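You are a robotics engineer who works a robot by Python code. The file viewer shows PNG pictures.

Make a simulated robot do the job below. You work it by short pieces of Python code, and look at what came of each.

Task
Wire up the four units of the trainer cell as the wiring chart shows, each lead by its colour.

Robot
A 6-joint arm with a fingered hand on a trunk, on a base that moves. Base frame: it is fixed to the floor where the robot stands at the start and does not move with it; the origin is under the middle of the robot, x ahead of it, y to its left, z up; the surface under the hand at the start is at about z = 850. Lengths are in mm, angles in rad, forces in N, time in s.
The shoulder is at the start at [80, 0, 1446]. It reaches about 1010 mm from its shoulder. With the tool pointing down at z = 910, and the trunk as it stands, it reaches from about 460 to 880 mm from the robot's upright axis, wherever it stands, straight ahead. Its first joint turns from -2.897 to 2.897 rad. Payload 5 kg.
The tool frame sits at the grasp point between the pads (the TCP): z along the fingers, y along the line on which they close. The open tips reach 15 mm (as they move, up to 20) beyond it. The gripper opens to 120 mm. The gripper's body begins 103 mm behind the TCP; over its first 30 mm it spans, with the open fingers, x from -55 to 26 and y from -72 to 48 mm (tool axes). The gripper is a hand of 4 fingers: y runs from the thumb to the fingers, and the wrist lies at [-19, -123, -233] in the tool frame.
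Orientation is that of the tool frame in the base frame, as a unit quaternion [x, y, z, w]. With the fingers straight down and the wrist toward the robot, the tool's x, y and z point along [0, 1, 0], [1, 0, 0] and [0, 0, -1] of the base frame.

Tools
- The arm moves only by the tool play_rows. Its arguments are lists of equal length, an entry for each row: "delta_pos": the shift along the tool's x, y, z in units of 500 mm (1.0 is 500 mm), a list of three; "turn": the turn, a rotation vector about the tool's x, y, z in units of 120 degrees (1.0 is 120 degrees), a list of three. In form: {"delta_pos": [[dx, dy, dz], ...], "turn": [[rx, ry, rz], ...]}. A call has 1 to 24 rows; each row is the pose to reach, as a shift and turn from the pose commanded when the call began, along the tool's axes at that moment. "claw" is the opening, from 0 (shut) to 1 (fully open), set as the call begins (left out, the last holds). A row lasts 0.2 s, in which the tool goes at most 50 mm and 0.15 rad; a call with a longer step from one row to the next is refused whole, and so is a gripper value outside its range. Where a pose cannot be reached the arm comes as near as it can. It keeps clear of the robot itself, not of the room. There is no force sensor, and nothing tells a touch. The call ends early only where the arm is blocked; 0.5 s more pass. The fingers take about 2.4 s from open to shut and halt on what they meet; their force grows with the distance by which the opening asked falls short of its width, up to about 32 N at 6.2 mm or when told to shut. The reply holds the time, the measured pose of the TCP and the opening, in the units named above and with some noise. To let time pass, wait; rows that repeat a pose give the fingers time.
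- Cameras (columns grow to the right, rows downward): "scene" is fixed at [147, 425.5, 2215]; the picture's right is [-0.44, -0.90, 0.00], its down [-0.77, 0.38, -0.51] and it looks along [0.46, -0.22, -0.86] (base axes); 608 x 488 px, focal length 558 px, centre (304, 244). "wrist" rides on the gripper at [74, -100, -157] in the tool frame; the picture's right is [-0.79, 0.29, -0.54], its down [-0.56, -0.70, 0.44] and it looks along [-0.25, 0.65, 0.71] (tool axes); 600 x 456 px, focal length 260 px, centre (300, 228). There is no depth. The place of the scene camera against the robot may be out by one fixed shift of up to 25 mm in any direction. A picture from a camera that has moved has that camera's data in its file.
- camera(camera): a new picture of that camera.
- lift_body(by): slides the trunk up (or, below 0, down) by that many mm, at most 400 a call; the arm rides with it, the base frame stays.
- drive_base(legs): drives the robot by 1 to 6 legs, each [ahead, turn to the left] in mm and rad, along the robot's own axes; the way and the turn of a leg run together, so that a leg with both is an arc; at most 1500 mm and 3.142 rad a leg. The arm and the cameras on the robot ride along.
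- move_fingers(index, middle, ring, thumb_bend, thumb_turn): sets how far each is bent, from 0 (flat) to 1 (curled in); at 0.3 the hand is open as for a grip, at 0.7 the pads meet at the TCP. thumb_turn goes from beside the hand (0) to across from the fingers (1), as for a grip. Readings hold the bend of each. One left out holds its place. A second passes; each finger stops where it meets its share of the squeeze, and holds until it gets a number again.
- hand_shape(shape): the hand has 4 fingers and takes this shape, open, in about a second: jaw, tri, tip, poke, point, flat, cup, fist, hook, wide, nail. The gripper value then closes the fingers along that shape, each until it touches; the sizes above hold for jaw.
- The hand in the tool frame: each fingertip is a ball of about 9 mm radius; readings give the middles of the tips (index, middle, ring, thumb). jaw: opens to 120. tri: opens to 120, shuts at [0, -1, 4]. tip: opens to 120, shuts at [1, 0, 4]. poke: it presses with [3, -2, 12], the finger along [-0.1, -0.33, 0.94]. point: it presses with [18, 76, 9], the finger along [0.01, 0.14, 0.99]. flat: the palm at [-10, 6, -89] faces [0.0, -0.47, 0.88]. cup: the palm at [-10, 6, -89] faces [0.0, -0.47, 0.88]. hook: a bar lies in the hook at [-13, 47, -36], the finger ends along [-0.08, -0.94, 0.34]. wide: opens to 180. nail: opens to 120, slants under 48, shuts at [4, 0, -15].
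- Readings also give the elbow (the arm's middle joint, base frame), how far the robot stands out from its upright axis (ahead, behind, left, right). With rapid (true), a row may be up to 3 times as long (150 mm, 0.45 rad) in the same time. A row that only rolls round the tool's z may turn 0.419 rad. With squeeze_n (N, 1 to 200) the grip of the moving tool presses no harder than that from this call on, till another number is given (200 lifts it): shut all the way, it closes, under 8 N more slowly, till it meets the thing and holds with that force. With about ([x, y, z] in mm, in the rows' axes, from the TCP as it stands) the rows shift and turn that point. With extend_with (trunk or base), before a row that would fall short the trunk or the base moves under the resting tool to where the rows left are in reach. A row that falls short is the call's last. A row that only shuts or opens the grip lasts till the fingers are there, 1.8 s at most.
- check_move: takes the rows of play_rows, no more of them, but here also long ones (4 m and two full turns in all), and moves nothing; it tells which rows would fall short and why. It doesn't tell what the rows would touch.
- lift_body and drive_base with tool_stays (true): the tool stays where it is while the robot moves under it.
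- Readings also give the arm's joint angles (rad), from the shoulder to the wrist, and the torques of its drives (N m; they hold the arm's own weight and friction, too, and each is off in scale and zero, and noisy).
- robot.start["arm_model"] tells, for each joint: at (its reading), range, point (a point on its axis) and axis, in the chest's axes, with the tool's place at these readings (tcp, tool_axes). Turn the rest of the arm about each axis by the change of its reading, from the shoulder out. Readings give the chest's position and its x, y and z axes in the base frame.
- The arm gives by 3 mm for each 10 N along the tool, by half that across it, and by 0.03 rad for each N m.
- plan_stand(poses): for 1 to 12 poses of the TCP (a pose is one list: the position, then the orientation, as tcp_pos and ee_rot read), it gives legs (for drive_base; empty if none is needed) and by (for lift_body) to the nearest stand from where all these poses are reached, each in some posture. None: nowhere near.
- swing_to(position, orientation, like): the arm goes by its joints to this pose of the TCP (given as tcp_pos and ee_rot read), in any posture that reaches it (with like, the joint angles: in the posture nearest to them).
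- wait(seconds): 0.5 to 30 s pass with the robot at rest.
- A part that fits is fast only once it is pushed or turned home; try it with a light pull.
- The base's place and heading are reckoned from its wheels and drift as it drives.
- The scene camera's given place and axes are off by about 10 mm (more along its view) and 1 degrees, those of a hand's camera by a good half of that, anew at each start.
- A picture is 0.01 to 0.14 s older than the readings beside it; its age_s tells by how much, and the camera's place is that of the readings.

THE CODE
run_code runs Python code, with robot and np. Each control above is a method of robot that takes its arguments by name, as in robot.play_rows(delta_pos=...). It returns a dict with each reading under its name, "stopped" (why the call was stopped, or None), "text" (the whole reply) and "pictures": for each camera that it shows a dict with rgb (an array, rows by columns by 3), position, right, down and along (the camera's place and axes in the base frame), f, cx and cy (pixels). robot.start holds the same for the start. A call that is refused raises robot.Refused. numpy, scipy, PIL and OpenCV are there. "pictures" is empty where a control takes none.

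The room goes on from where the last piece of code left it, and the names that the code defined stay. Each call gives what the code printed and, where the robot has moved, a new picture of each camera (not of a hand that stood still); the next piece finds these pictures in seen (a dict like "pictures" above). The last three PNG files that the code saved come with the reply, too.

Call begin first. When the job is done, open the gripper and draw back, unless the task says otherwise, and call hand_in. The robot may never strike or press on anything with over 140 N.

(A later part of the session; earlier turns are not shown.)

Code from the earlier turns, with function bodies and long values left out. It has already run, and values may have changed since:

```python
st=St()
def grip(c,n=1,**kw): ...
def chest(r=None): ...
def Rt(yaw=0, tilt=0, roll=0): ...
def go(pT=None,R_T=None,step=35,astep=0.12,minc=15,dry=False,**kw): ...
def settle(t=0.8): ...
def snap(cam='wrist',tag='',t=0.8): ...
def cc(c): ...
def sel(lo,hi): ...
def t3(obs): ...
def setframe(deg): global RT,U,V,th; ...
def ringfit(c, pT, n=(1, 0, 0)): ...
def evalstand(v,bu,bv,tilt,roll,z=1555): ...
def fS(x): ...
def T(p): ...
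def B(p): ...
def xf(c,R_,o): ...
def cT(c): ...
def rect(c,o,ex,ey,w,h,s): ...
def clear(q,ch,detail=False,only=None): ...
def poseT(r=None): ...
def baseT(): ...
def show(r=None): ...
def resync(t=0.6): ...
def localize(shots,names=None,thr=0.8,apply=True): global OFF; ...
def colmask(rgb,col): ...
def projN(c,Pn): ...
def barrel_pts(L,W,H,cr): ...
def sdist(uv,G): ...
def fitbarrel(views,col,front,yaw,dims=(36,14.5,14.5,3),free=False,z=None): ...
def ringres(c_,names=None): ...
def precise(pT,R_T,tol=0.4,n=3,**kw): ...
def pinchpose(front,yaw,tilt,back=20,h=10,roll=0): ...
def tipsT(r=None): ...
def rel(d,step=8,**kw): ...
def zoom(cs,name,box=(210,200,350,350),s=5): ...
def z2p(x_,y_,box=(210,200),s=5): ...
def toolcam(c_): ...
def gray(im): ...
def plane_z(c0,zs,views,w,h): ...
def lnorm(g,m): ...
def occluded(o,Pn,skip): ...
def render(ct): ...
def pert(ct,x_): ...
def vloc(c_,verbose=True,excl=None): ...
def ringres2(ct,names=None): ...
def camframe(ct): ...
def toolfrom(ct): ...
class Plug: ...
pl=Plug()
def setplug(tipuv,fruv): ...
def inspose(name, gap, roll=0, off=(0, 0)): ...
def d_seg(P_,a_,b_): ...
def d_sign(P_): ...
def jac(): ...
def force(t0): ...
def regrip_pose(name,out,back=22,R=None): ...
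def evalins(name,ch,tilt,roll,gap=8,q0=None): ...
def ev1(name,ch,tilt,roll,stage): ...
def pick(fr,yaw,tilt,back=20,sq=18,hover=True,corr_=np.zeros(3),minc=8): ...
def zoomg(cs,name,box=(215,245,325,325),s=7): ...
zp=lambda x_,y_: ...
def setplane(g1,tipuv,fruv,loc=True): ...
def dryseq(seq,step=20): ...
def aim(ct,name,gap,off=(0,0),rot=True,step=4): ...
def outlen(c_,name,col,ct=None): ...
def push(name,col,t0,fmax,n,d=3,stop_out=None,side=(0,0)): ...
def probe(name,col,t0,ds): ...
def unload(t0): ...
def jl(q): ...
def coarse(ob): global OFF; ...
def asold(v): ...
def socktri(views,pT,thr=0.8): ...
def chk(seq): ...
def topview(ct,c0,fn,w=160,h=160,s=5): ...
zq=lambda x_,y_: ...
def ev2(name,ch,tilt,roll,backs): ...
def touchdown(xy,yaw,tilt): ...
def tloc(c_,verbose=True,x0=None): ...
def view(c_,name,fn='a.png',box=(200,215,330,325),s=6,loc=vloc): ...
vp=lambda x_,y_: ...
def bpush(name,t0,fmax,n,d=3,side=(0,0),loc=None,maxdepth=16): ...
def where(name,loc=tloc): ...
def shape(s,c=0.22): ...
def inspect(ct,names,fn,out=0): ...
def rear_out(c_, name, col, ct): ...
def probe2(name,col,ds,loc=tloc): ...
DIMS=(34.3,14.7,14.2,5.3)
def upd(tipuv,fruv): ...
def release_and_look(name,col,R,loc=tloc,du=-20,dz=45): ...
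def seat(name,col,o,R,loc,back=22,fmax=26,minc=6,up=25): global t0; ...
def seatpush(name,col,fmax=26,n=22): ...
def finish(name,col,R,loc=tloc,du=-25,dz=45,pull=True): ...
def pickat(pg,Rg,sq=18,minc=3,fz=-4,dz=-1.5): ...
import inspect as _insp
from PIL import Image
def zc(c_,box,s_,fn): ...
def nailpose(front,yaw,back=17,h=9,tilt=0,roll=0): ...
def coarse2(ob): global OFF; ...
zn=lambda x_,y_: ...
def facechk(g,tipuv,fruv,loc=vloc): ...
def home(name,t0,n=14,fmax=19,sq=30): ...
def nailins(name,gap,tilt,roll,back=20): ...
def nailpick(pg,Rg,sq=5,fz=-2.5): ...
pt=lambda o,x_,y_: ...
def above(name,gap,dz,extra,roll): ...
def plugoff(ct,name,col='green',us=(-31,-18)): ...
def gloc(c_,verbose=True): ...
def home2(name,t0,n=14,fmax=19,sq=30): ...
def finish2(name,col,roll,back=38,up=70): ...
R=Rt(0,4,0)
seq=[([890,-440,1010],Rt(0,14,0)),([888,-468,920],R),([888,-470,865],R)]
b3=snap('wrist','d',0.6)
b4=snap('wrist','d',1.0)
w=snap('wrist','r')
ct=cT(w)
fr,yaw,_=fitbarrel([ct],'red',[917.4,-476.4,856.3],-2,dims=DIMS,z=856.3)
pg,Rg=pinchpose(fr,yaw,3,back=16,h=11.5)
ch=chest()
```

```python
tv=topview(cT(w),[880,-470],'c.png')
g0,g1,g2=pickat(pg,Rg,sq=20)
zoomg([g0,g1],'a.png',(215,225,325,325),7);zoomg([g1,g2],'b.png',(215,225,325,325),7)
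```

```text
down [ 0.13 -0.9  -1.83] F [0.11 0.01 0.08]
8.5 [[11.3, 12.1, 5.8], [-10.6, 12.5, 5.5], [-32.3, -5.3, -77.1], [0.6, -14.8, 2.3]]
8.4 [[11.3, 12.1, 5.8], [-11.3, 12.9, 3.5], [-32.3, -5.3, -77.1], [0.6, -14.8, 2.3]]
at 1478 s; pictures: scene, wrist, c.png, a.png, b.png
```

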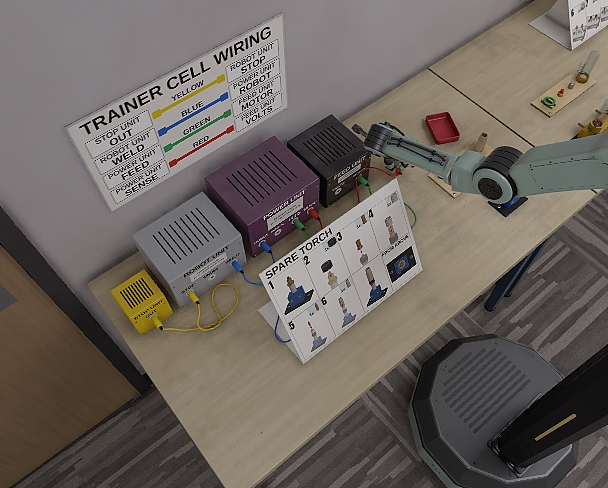

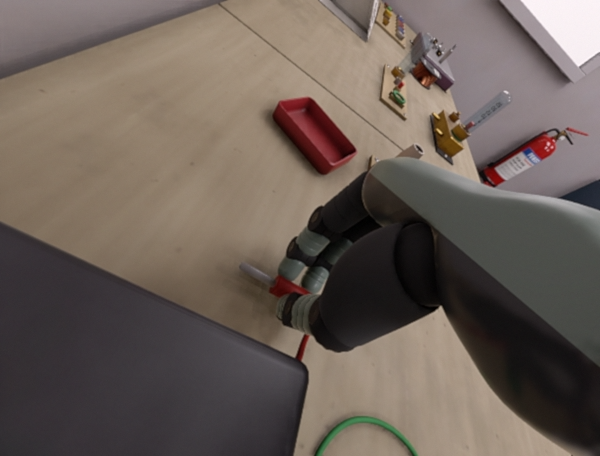

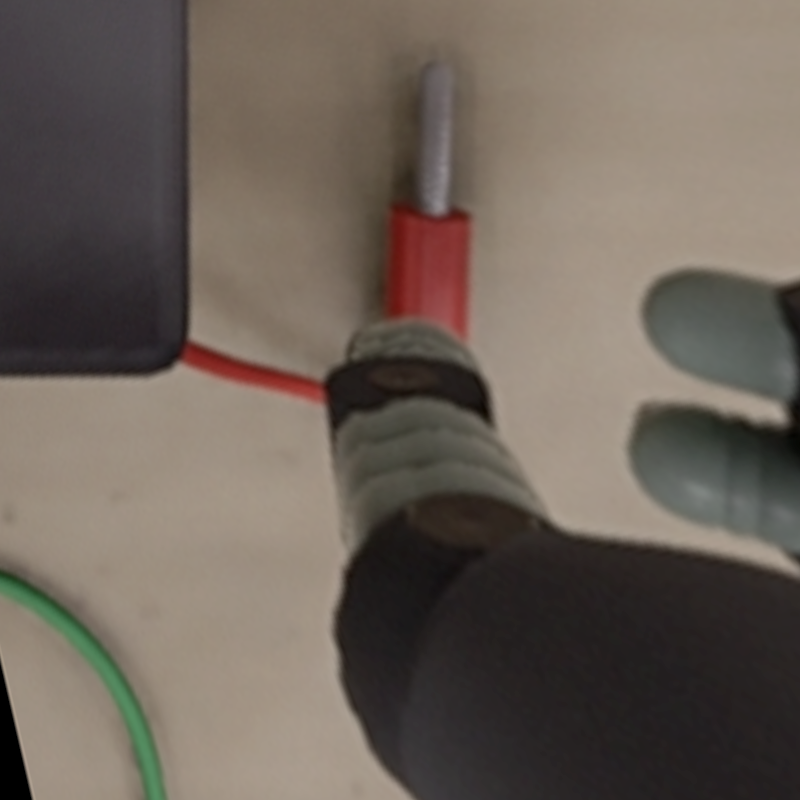

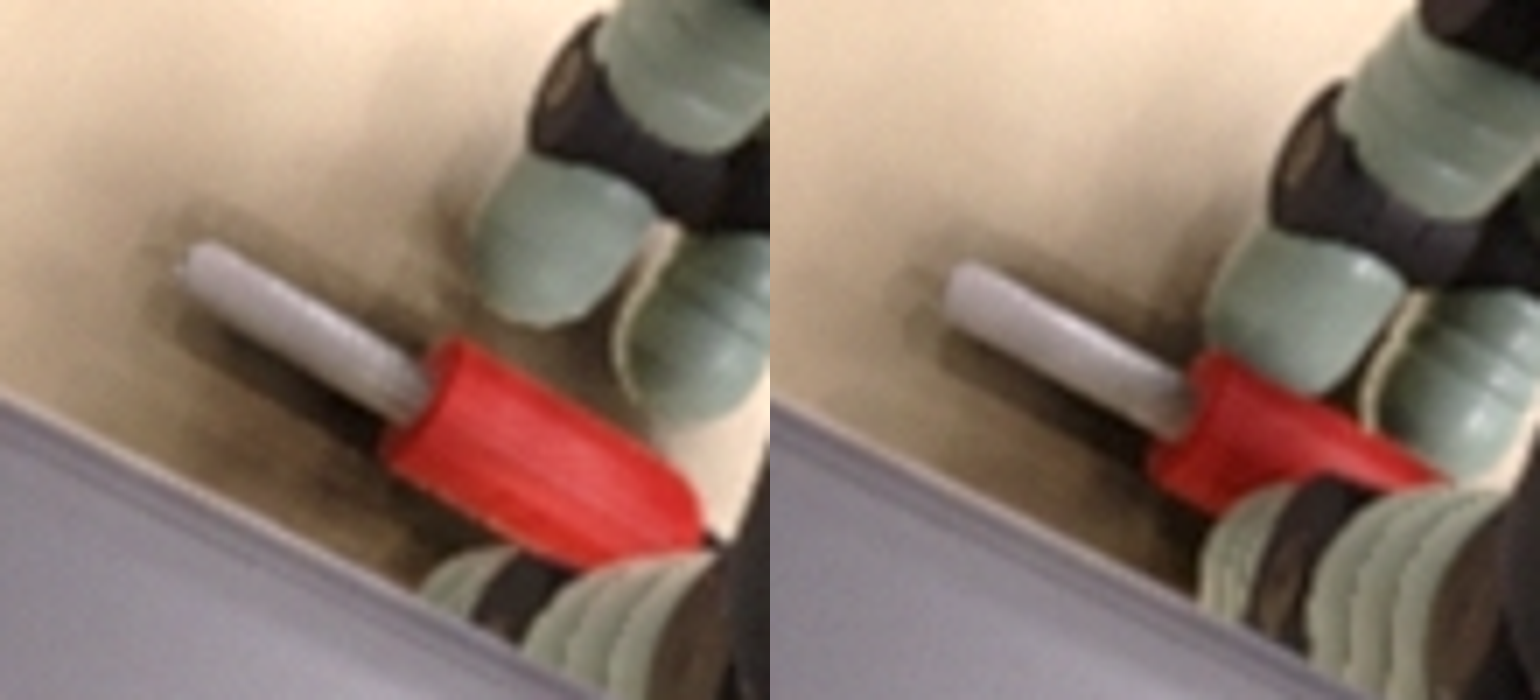

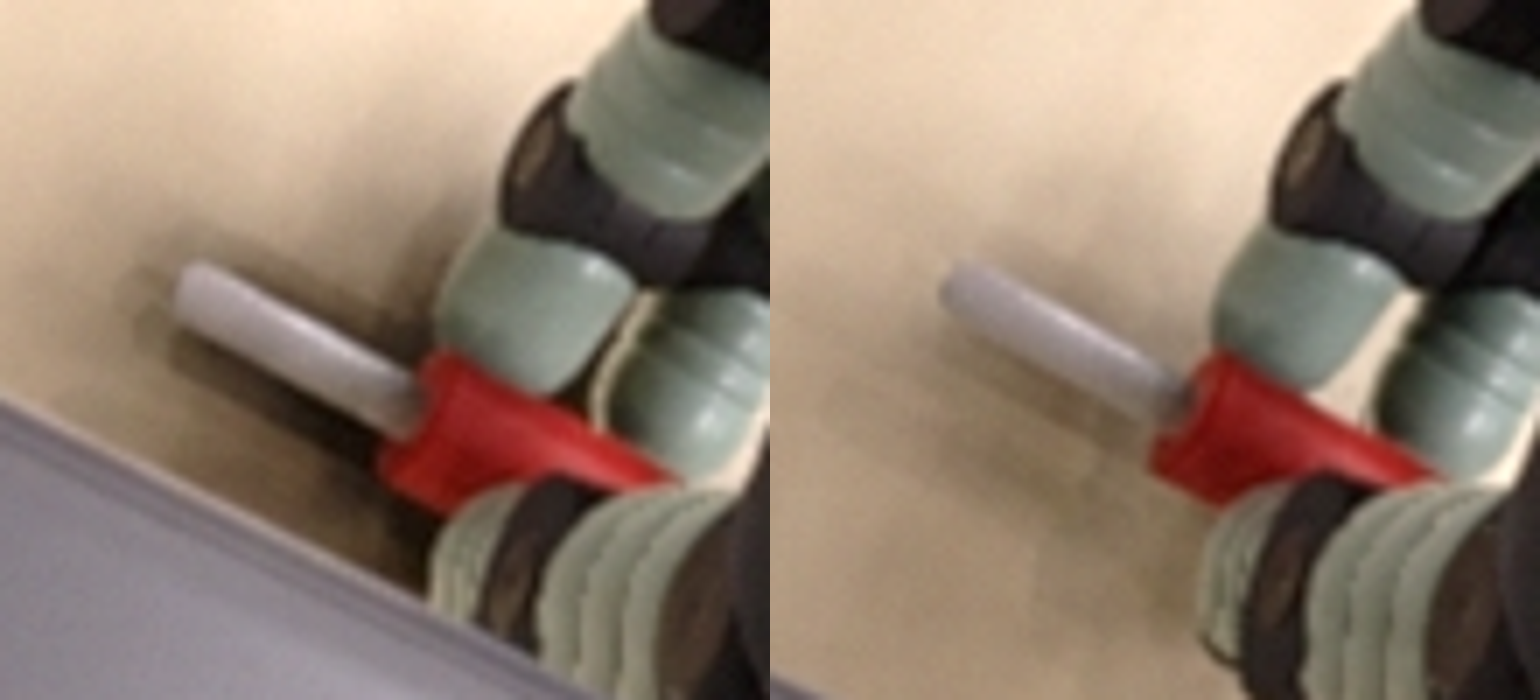

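```python
facechk(g1,zq(170,278),zq(409,415),loc=None)
setplane(g1,zq(170,278),zq(409,415),loc=False);setplug(zq(169,274),zq(413,412));gR=g2
resync();rl=22
p_,R_=inspose('VOLTS',14,rl)
seq=[([868,-478,925],Rt(0,3,0)),([868,-440,985],Rt(0,6,10)),([872,-340,985],Rt(0,6,rl)),(p_+[0,0,65],R_),(p_,R_)]
dryseq(seq+[inspose('VOLTS',-16,rl)])
for a_,b_ in seq[:4]: go(a_,b_,step=9,astep=0.05,minc=8)
c_=snap('wrist','i');tloc(c_);zoomg([gR,c_],'a.png',(215,225,325,325),7)
```

```text
858 len 29.4 axis tool [ 1.   -0.04 -0.01] yaw -0.0 face angle -18.0
856.3 len 29.2 axis tool [ 1.   -0.01  0.05] yaw -1.8 face angle -14.2
854 len 29.0 axis tool [0.99 0.04 0.13] yaw -4.3 face angle -9.0
852.3 len 29.1 axis tool [0.98 0.07 0.19] yaw -6.2 face angle -5.2
in hand: tip [47.65 -3.97 11.27] front [18.51 -3.73  9.73] len 29.2 axis [ 1.   -0.01  0.05]
in hand: tip [47.94 -3.63 11.28] front [18.23 -3.19  9.72] len 29.8 axis [ 1.   -0.01  0.05]
[ 868 -478  925] (33, 'thumb', 'feed') 0.0 0.15 [-0.17  0.43  0.    1.12 -0.64 -1.61  1.75]
[ 868 -440  985] (52, 'fore', 'sign') 0.0 0.08 [-0.17  0.39  0.    1.41 -0.49 -1.76  1.67]
[ 872 -340  985] (40, 'fing', 'feed') 0.0 0.03 [-0.25  0.43  0.    1.38 -0.28 -1.78  1.81]
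[ 872. -282.  969.] (39, 'fing', 'feed') 0.0 0.05 [-0.35  0.51  0.    1.21 -0.26 -1.76  1.9 ]
[ 872. -282.  904.] (23, 'fore', 'sign') 0.0 0.06 [-0.35  0.52  0.    0.99 -0.26 -1.57  1.96]
[ 902. -282.  904.] (8, 'fing', 'feed') 0.0 0.1 [-0.33  0.63  0.    0.81 -0.26 -1.49  1.96]
tloc planes 1 rms 0.12 dpos [0.64 1.26 1.18] drot [0.48 0.06 1.42]
at 1488 s; pictures: scene, wrist, a.png
```

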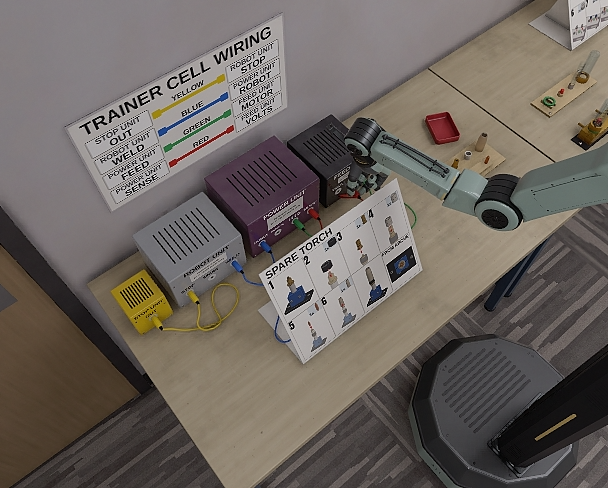

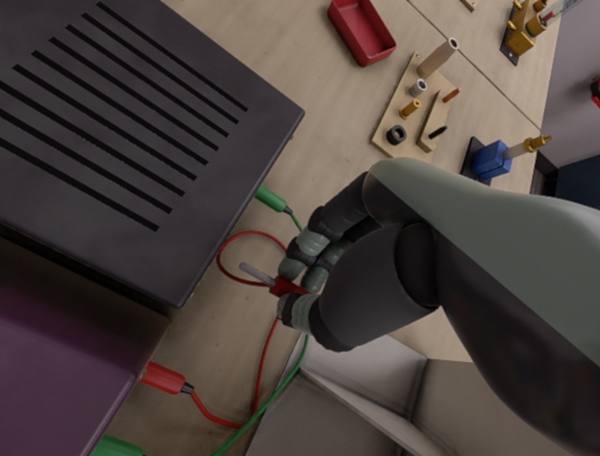

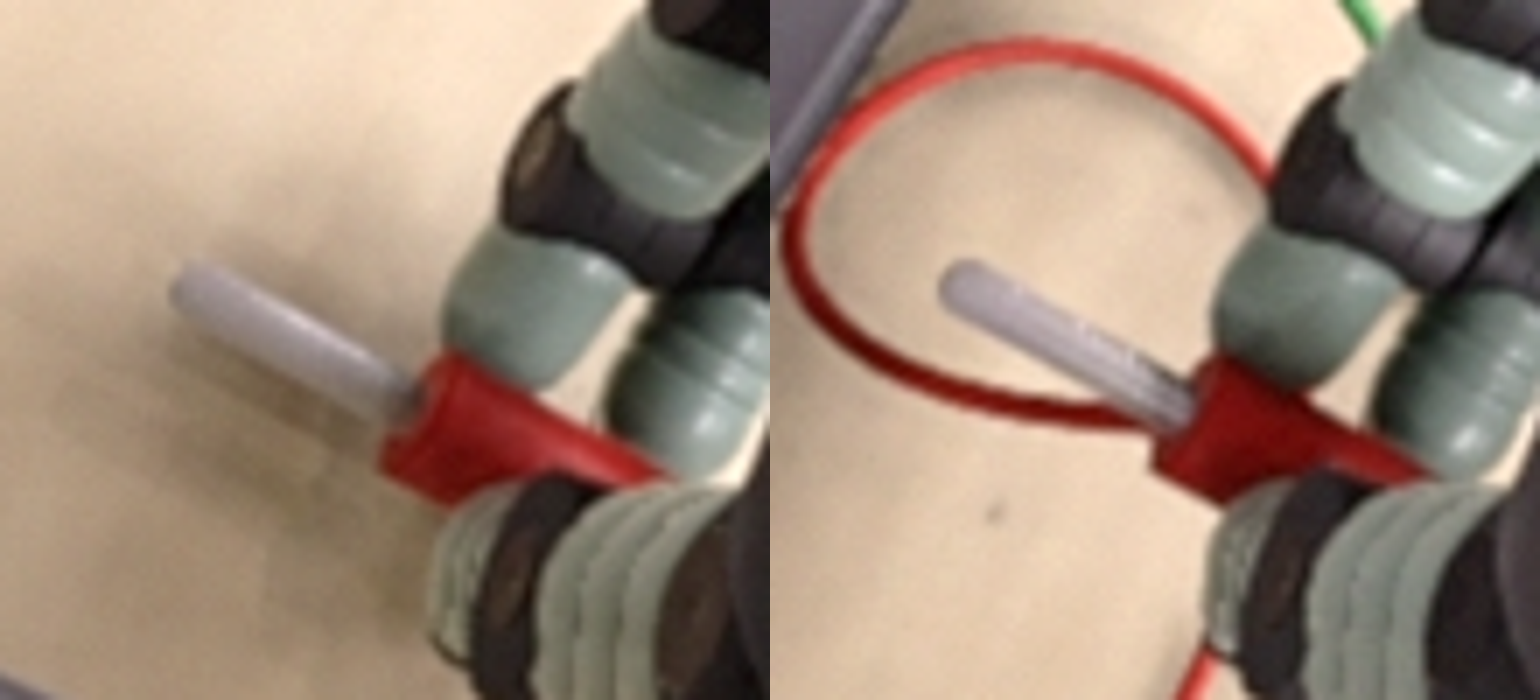

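```python
pl.d-=1.1;setplug(zq(170,274),zq(413,412))
p_,R_=inspose('VOLTS',14,rl);precise(p_,R_,step=6,astep=0.04,tol=0.8,n=1,minc=8)
c_=snap('wrist','i');ct,tipw,ax=view(c_,'VOLTS',loc=tloc);print(plugoff(ct,'MOTOR')[0],plugoff(ct,'SENSE','red')[0],plugoff(cT(c_),'MOTOR')[0],plugoff(cT(c_),'SENSE','red')[0])
```

```text
in hand: tip [47.67 -2.97 12.37] front [17.86 -2.58 10.8 ] len 29.9 axis [ 1.   -0.01  0.05]
tloc planes 1 rms 0.15 dpos [ 0.52 -0.52  0.7 ] drot [-0.49  0.08  0.28]
tip - socket [-14.51   1.82   0.83] axis deg yaw,pitch [-0.02 -0.4 ] rings 
[-0.65 -0.81 16.38] [-0.77  0.19 16.38] [-1.02  0.19 16.38] [-1.15  0.5  16.25]
at 1493 s; pictures: scene, wrist, a.png
```

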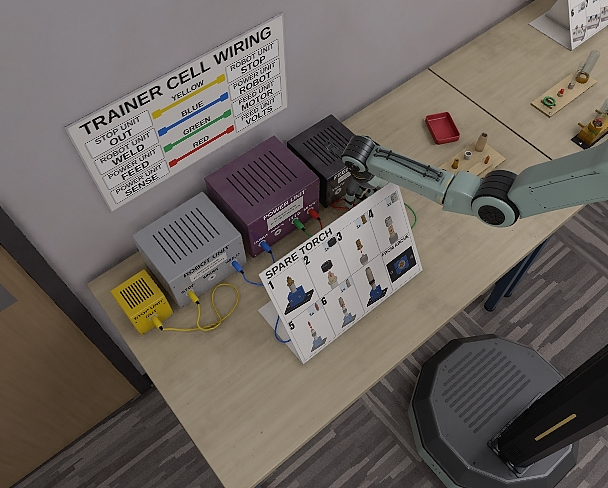

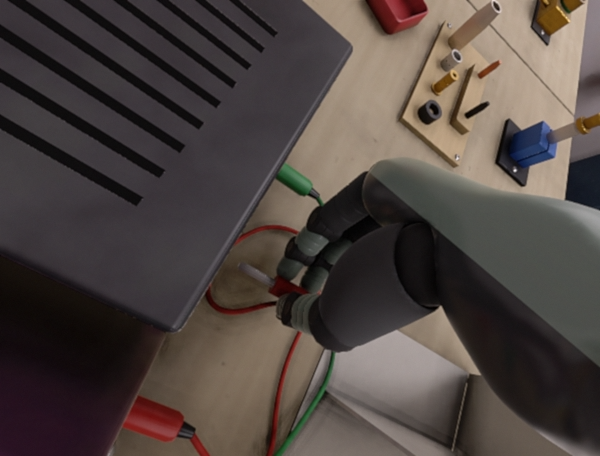

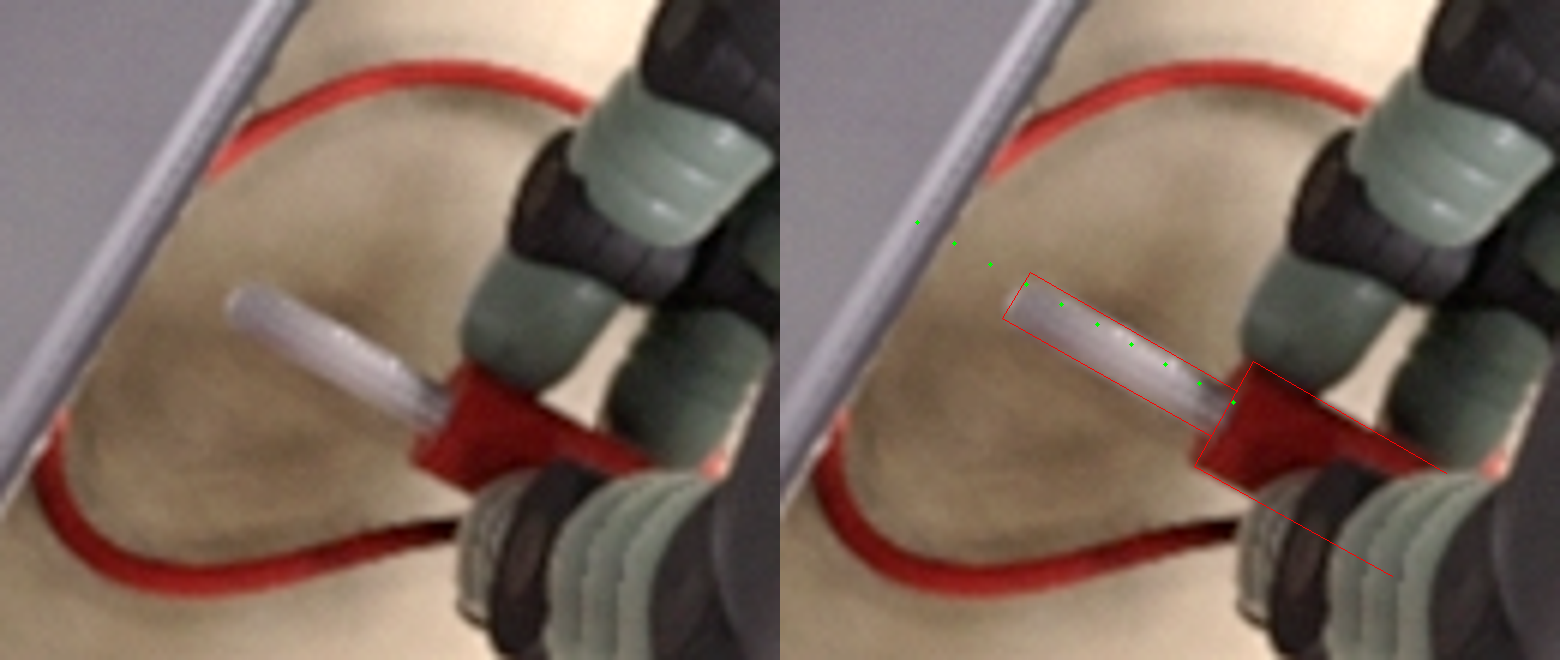

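```python
aim(ct,'VOLTS',9,off=(0.2,0.4));settle(0.6);rel([5,0,0],step=2);settle(0.6);t0=np.array(st.r['joint torques'])
tp,c_=where('VOLTS')
e=np.array([0.2,0.4])-tp[1:]
shots=bpush('VOLTS',t0,4.5,11,d=2,side=np.clip(e,-1.5,1.5)*(np.abs(e)>0.5),loc=tloc,maxdepth=14)
zoomg([c_,shots[-1]],'b.png',(215,225,325,325),7)
```

```text
aim: shift [ 5.45 -1.64 -0.77] turn deg [ 0.   -0.4   0.02]
tip [-2.71 -1.    0.62] F [-0.25 -0.05  1.49]
tip [-1.34  1.03  0.74] lag [-1.19  2.66 -0.38] F [ 0.07  0.28 -0.06] q4 0.935 [11.9, 12.3, 4.9] [0.3, -15.0, 2.3]
tip [1.12 0.59 0.44] lag [-0.91  2.31  0.12] F [-0.21  0.07  0.54] q4 0.922 [11.9, 12.3, 4.9] [0.3, -15.0, 2.3]
tip [ 2.24 -0.34  0.5 ] lag [-1.64  0.01 -0.48] F [2.48 1.11 0.29] q4 0.913 [12.1, 10.1, 4.7] [-0.2, -14.8, 2.8]
tip [ 5.22 -0.65  0.64] lag [-0.46  0.09 -0.18] F [ 0.64  0.84 -0.87] q4 0.897 [12.1, 10.1, 4.7] [-0.2, -14.8, 2.8]
tip [ 6.4  -0.42  0.77] lag [-1.15  0.54  0.22] F [ 0.68  0.   -0.48] q4 0.89 [11.2, 11.7, 4.2] [-0.2, -14.8, 2.8]
tip [ 8.04 -0.1   1.02] lag [-2.19  1.27  0.42] F [ 1.   -0.57 -0.28] q4 0.881 [11.2, 11.7, 4.2] [1.2, -15.3, 2.8]
tip [9.87 0.52 1.19] lag [-2.44  2.35  0.82] F [ 1.43  1.69 -1.34] q4 0.867 [11.2, 11.7, 4.2] [1.2, -15.3, 2.8]
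tip [10.41  0.01  0.24] lag [-2.77  0.99 -1.58] F [ 5.15  0.49 -1.95] q4 0.853 [11.2, 11.7, 4.2] [0.3, -14.9, 2.7]
at 1506 s; pictures: scene, wrist, b.png
```

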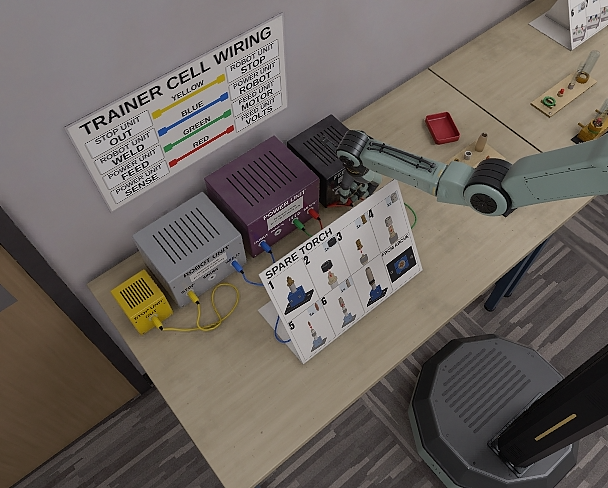

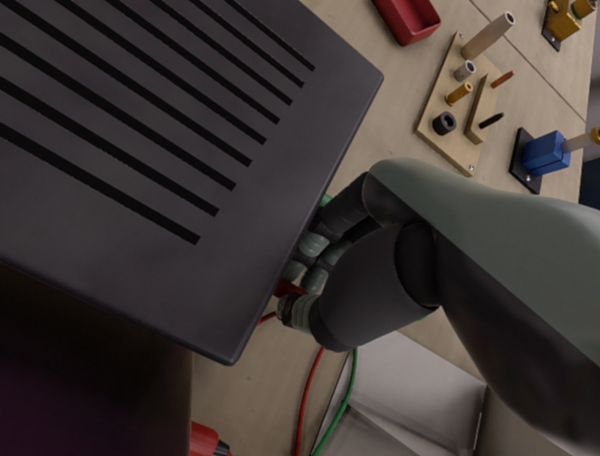

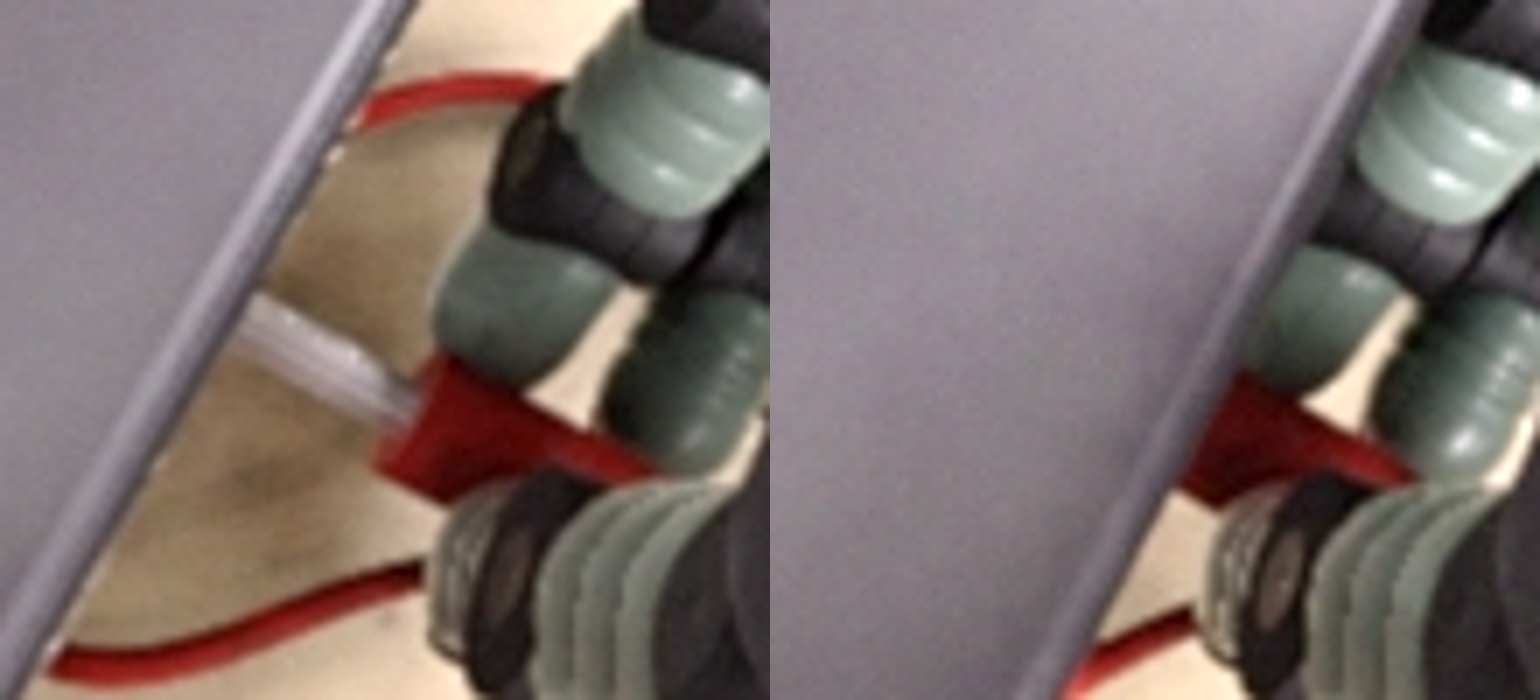

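```python
shots=bpush('VOLTS',t0,8.5,4,d=2,loc=tloc,maxdepth=15)
zoomg([shots[0],shots[-1]],'b.png',(215,225,325,325),7)
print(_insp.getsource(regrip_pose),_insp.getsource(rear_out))
```

```text
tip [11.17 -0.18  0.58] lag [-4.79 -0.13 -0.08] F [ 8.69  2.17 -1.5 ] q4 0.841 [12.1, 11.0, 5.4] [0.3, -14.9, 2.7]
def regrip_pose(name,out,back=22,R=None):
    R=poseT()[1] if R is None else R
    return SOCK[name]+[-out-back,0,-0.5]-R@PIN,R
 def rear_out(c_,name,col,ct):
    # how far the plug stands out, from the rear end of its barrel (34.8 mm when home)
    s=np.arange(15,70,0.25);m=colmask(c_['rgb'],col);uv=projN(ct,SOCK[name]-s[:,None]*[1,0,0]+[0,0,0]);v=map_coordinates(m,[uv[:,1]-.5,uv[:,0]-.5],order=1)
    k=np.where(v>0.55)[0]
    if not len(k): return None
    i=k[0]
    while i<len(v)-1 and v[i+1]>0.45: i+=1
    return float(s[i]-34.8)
at 1507 s; pictures: scene, wrist, b.png
```

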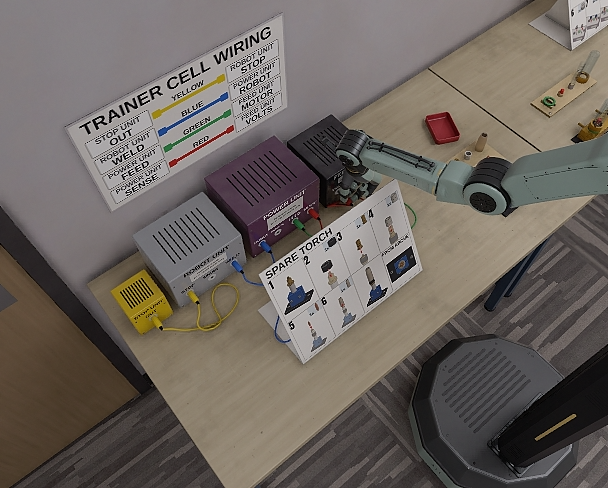

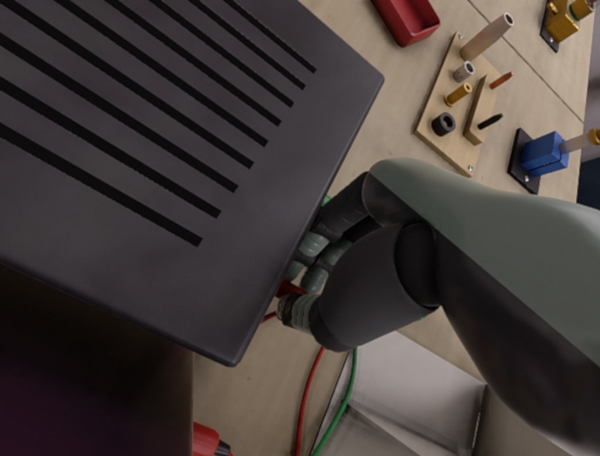

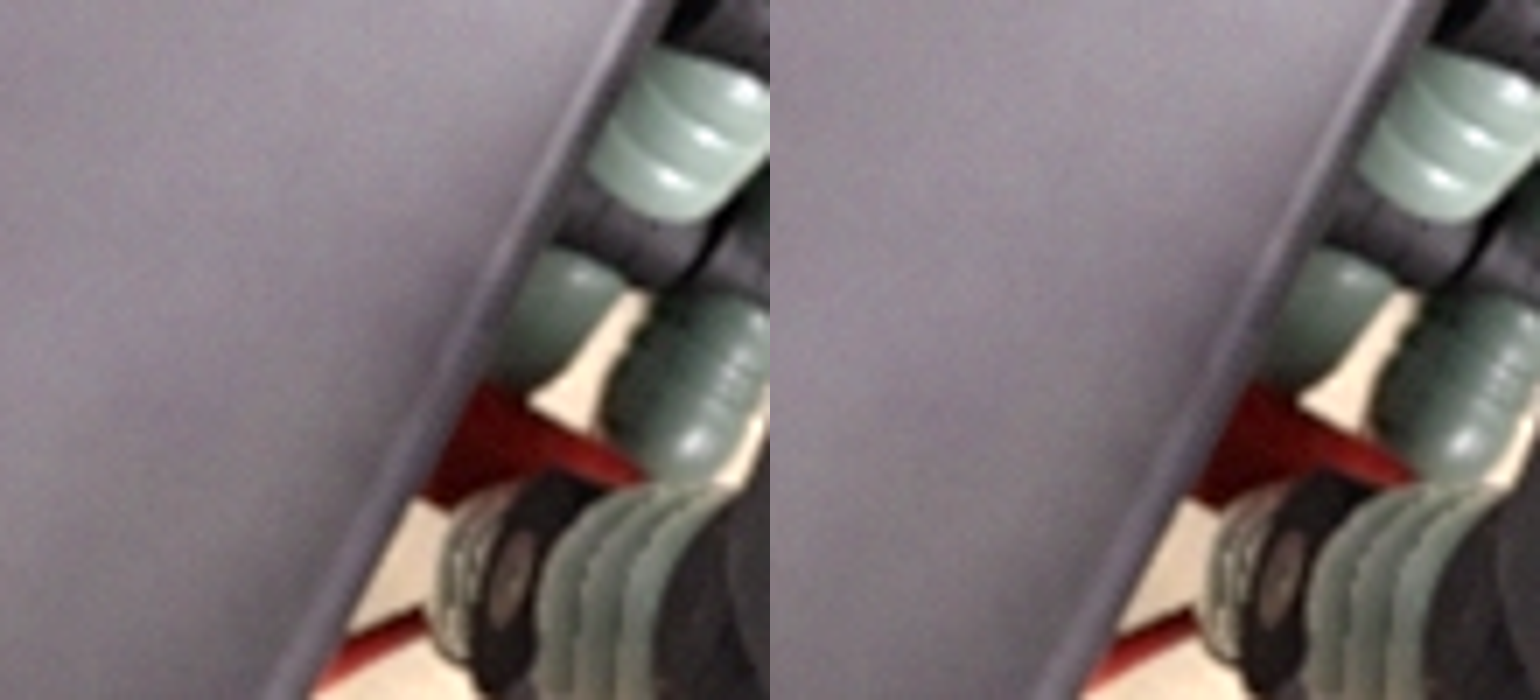

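```python
rel([-4,-0.6,1.0],step=2);settle(0.6);tp,c_=where('VOLTS')
shots=bpush('VOLTS',t0,10,5,d=2,loc=tloc,maxdepth=15)
```

```text
tip [10.45 -0.41  1.41] F [ 1.38 -0.01 -0.23]
tip [10.86 -0.89  0.96] lag [-3.83  0.89 -0.98] F [ 4.73  0.22 -0.76] q4 0.855 [12.1, 11.0, 5.4] [0.5, -15.1, 3.9]
tip [11.41 -0.78  1.18] lag [-5.36  0.18 -0.28] F [ 6.99 -0.47 -0.84] q4 0.843 [12.1, 11.0, 5.4] [0.5, -15.1, 3.9]
tip [12.72 -0.65  0.75] lag [-4.93  1.63  0.42] F [10.51  1.13 -3.45] q4 0.827 [12.1, 11.0, 5.4] [0.5, -15.1, 3.9]
at 1513 s; pictures: scene, wrist
```

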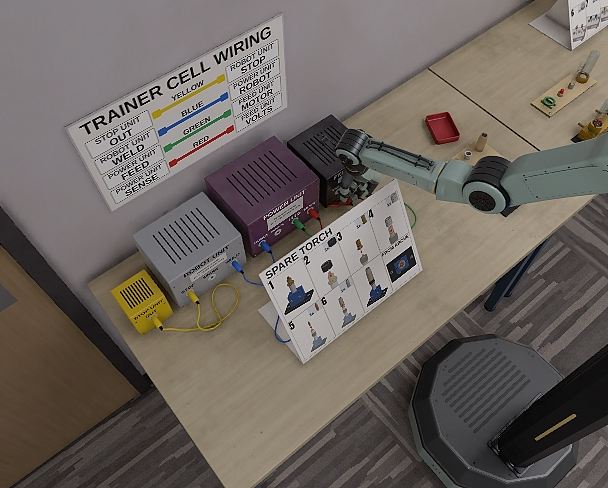

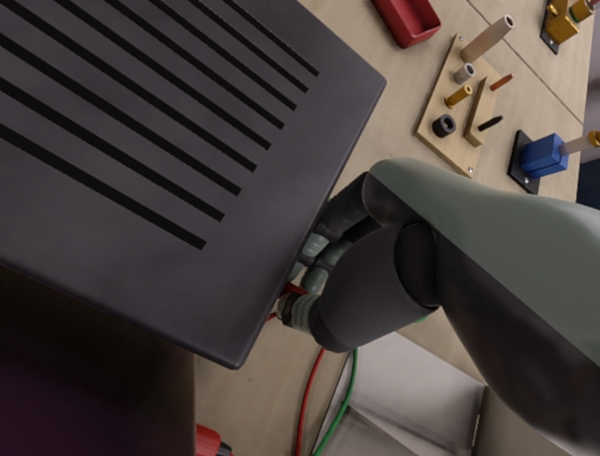

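```python
for k in range(5):
    F=force(t0);s_=np.clip(-F[1:]*0.35,-1.2,1.2);rel([1.2 if F[0]<12 else 0,*s_],step=1.5);tp,c_=where('VOLTS');print('   ',s_,st.r['grip_width'],st.r['fingertips'][0],st.r['fingertips'][1],st.r['fingertips'][3])
    if tp[0]>16 or force(t0)[0]>15: break
zoomg([c_],'b.png',(235,225,345,325),7)
```

```text
tip [15.67 -0.46  1.99] F [ 6.65 -0.04 -1.25]
    [-0.4  1.2] 7.2 [12.1, 11.0, 5.4] [-11.1, 11.5, 4.4] [1.2, -15.0, 2.6]
tip [17.88 -0.42  2.56] F [ 5.26 -0.95  0.35]
    [0.01 0.44] 7.4 [12.1, 11.0, 5.4] [-11.1, 11.5, 4.4] [1.2, -15.0, 2.6]
at 1515 s; pictures: scene, wrist, b.png
```

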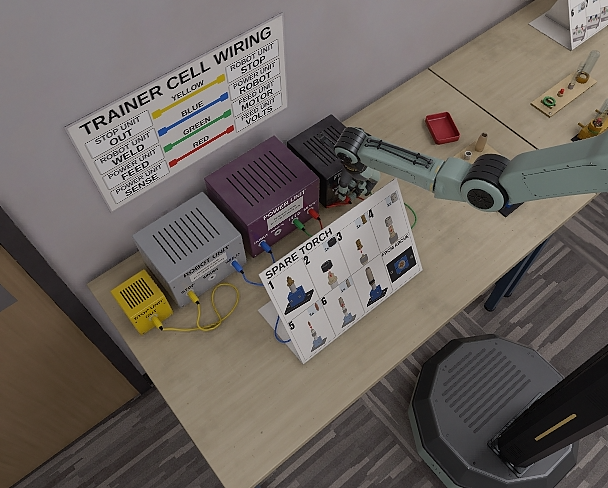

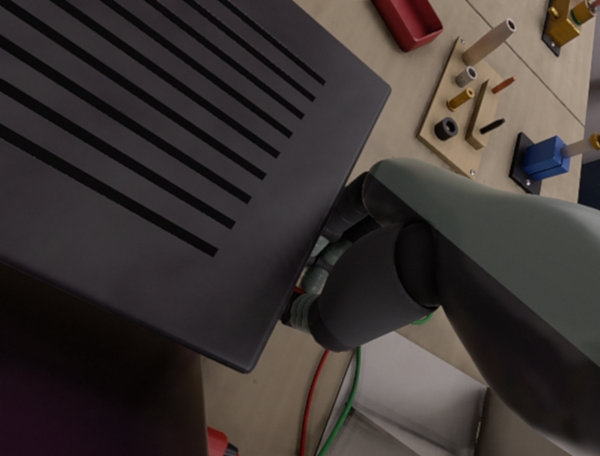

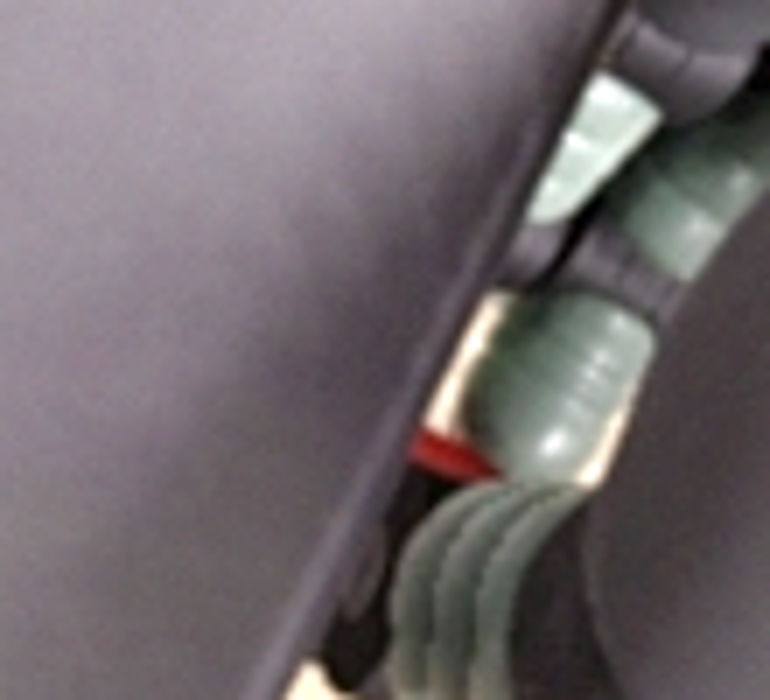

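```python
Rs=Rt(0,10,22)
a,ct=release_and_look('VOLTS','red',Rs,du=-20,dz=45)
```

```text
tloc planes 1 rms 0.12 dpos [-0.04  0.92  1.11] drot [0.37 0.02 0.21]
front 13.0 rear 12.950000000000003
at 1525 s; pictures: scene, wrist, a.png
```

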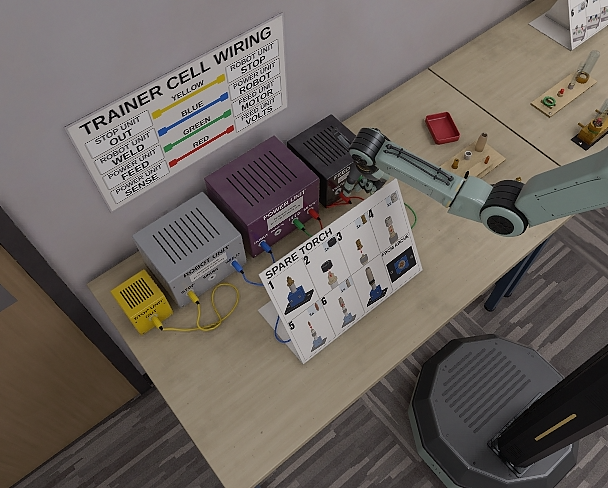

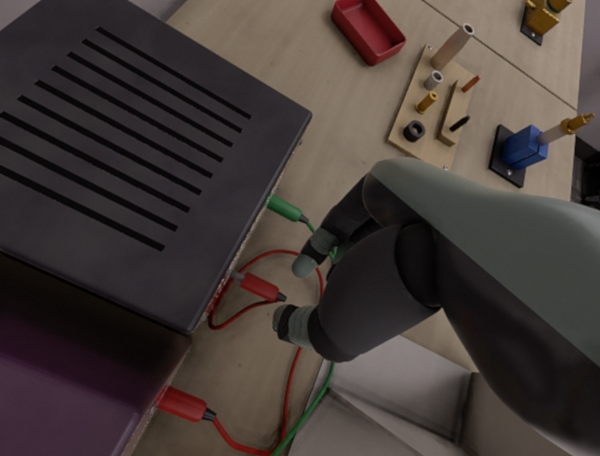

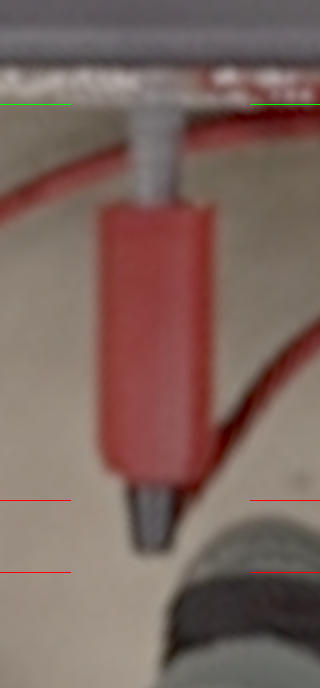

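```python
Rs=Rt(0,10,16)
shots=seat('VOLTS','red',13,Rs,tloc,back=22,fmax=24)
zoomg([shots[0],shots[-1]],'b.png',(235,225,345,325),7)
```

```text
tloc planes 1 rms 0.14 dpos [0.05 1.4  1.74] drot [-1.38  0.06  0.7 ]
regrip err [ 0.6  -1.42 -1.05]
grip 8.2 [1.9, 12.0, 5.0] [0.0, -13.6, 2.7] F [ 0.62 -1.43  1.25]
travel 1.5 of 13 lag [-1.78  0.46 -1.63] F [ 8.13 -0.05  0.84] [1.9, 12.0, 5.0] [-0.6, -14.1, 2.5]
travel 1.4 of 13 lag [-4.96 -0.53 -2.41] F [13.98 -0.33 -2.97] [1.9, 12.0, 5.0] [-0.6, -14.1, 2.5]
travel 2.7 of 13 lag [-6.57 -0.83 -2.31] F [17.46 -0.38 -2.66] [1.9, 12.0, 5.0] [-1.8, -12.2, 2.9]
travel 3.8 of 13 lag [-7.03 -1.43 -3.91] F [17.24  2.12 -0.83] [1.9, 12.0, 5.0] [-1.8, -12.2, 2.9]
travel 5.0 of 13 lag [-7.29 -1.9  -3.26] F [19.42  2.35  0.55] [1.7, 12.7, 4.5] [-1.8, -12.2, 2.9]
travel 5.4 of 13 lag [-8.44 -2.29 -3.37] F [19.74  3.08  0.76] [1.7, 12.7, 4.5] [-1.6, -12.2, 2.1]
travel 8.6 of 13 lag [-6.76 -2.08 -4.32] F [16.5   2.96  1.25] [1.7, 12.7, 4.5] [-1.6, -12.2, 2.1]
travel 11.6 of 13 lag [-6.7  -2.27 -5.23] F [15.86  4.98  2.58] [1.7, 12.7, 4.5] [-2.3, -11.7, 2.4]
travel 13.6 of 13 lag [-7.72 -1.48 -3.36] F [15.54  3.99  2.7 ] [1.7, 12.7, 4.5] [-2.3, -11.7, 2.4]
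travel 16.1 of 13 lag [-8.21 -0.41 -3.64] F [21.04  1.99 -1.19] [1.7, 12.7, 4.5] [-2.9, -12.2, 1.4]
travel 16.9 of 13 lag [-8.95 -1.53 -4.7 ] F [23.21  3.22 -0.07] [1.7, 12.7, 4.5] [-2.9, -12.2, 1.4]
at 1547 s; pictures: scene, wrist, b.png
```

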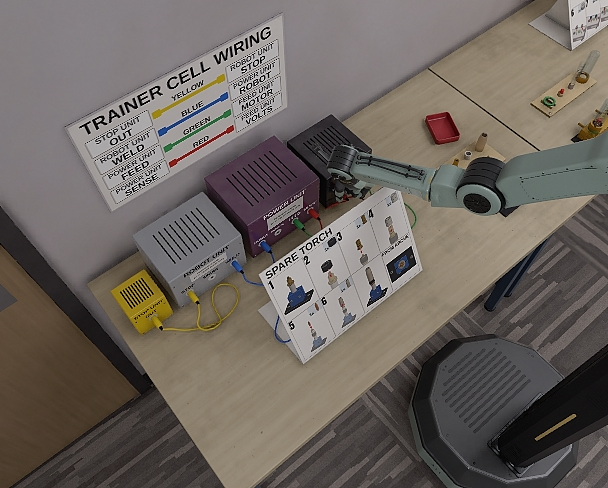

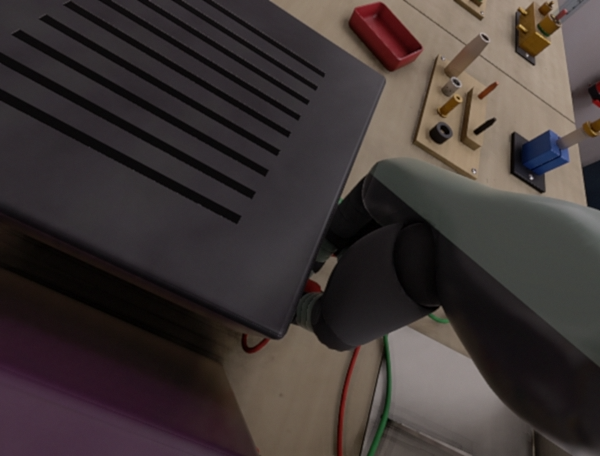

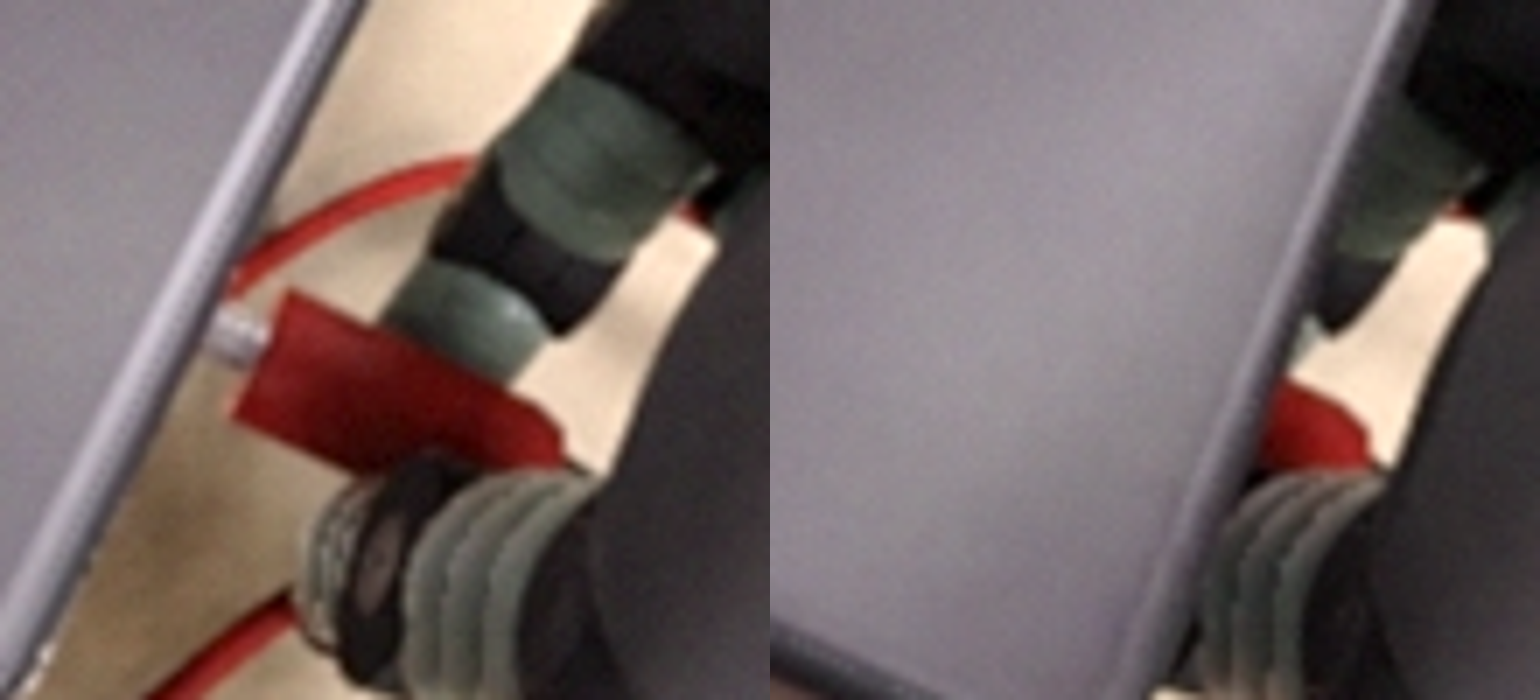

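```python
a,ct=finish('VOLTS','red',Rt(0,11,24),du=-32,dz=50)
inspect(ct,['SENSE','VOLTS','MOTOR'],'a.png',0.8);print([plugoff(ct,n_,c)[0] for n_,c in(('SENSE','red'),('VOLTS','red'),('MOTOR','green'))])
```

```text
light pull [-3.13  3.36  6.42] moved -0.2
tloc planes 1 rms 0.12 dpos [-1.13  0.44  1.61] drot [ 0.27  0.33 -0.04]
rear 0.20000000000000284
[array([-0.27, -0.19, 15.88]), array([-0.4 , -0.31, 14.38]), array([-0.02, -0.75, 15.5 ])]
at 1558 s; pictures: scene, wrist, a.png
```

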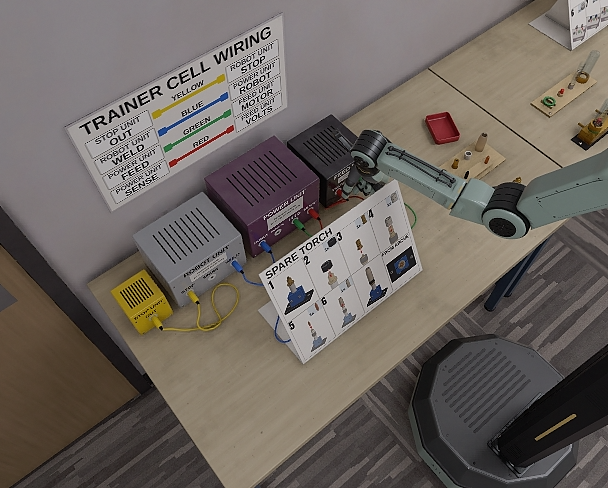

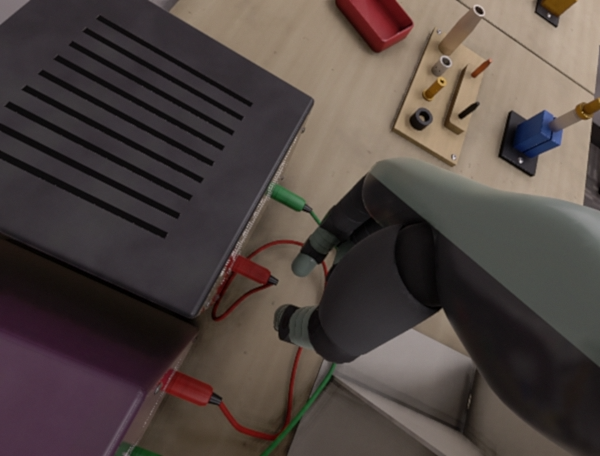

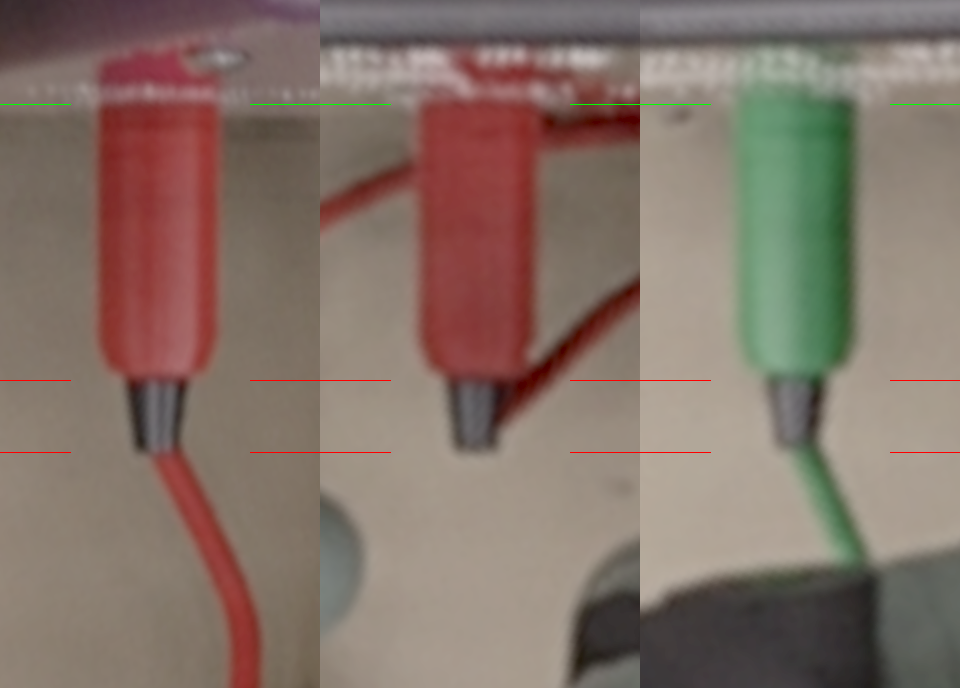

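```python
resync();seq=[([874,-285,1040],Rt(0,16,22)),([885,-260,1150],Rt(0,26,20)),([900,-60,1200],Rt(0,30,25))]
dryseq(seq)
for p_,R_ in seq: go(p_,R_,step=14,astep=0.06,minc=8)
a=snap('wrist','fin');ct=tloc(a);inspect(ct,['WELD','ROBOT','FEED','SENSE'],'a.png',0.8)
Image.fromarray(a['rgb']).resize((1200,912),Image.BICUBIC).save('b.png')
```

```text
[ 874 -285 1040] (24, 'palm', 'sign') 0.0 0.06 [-0.38  0.41  0.    1.55 -0.35 -1.83  1.97]
[ 885 -260 1150] (38, 'palm', 'sign') 0.0 0.04 [-0.47  0.48  0.    1.72 -0.5  -1.96  2.01]
[ 900  -60 1200] (86, 'fing', 'sign') 0.0 0.05 [-0.74  0.77  0.    1.33 -0.5  -1.91  2.36]
tloc planes 3 rms 0.26 dpos [-1.02 -0.67  0.73] drot [ 0.66  1.22 -0.12]
at 1568 s; pictures: scene, wrist, a.png, b.png
```

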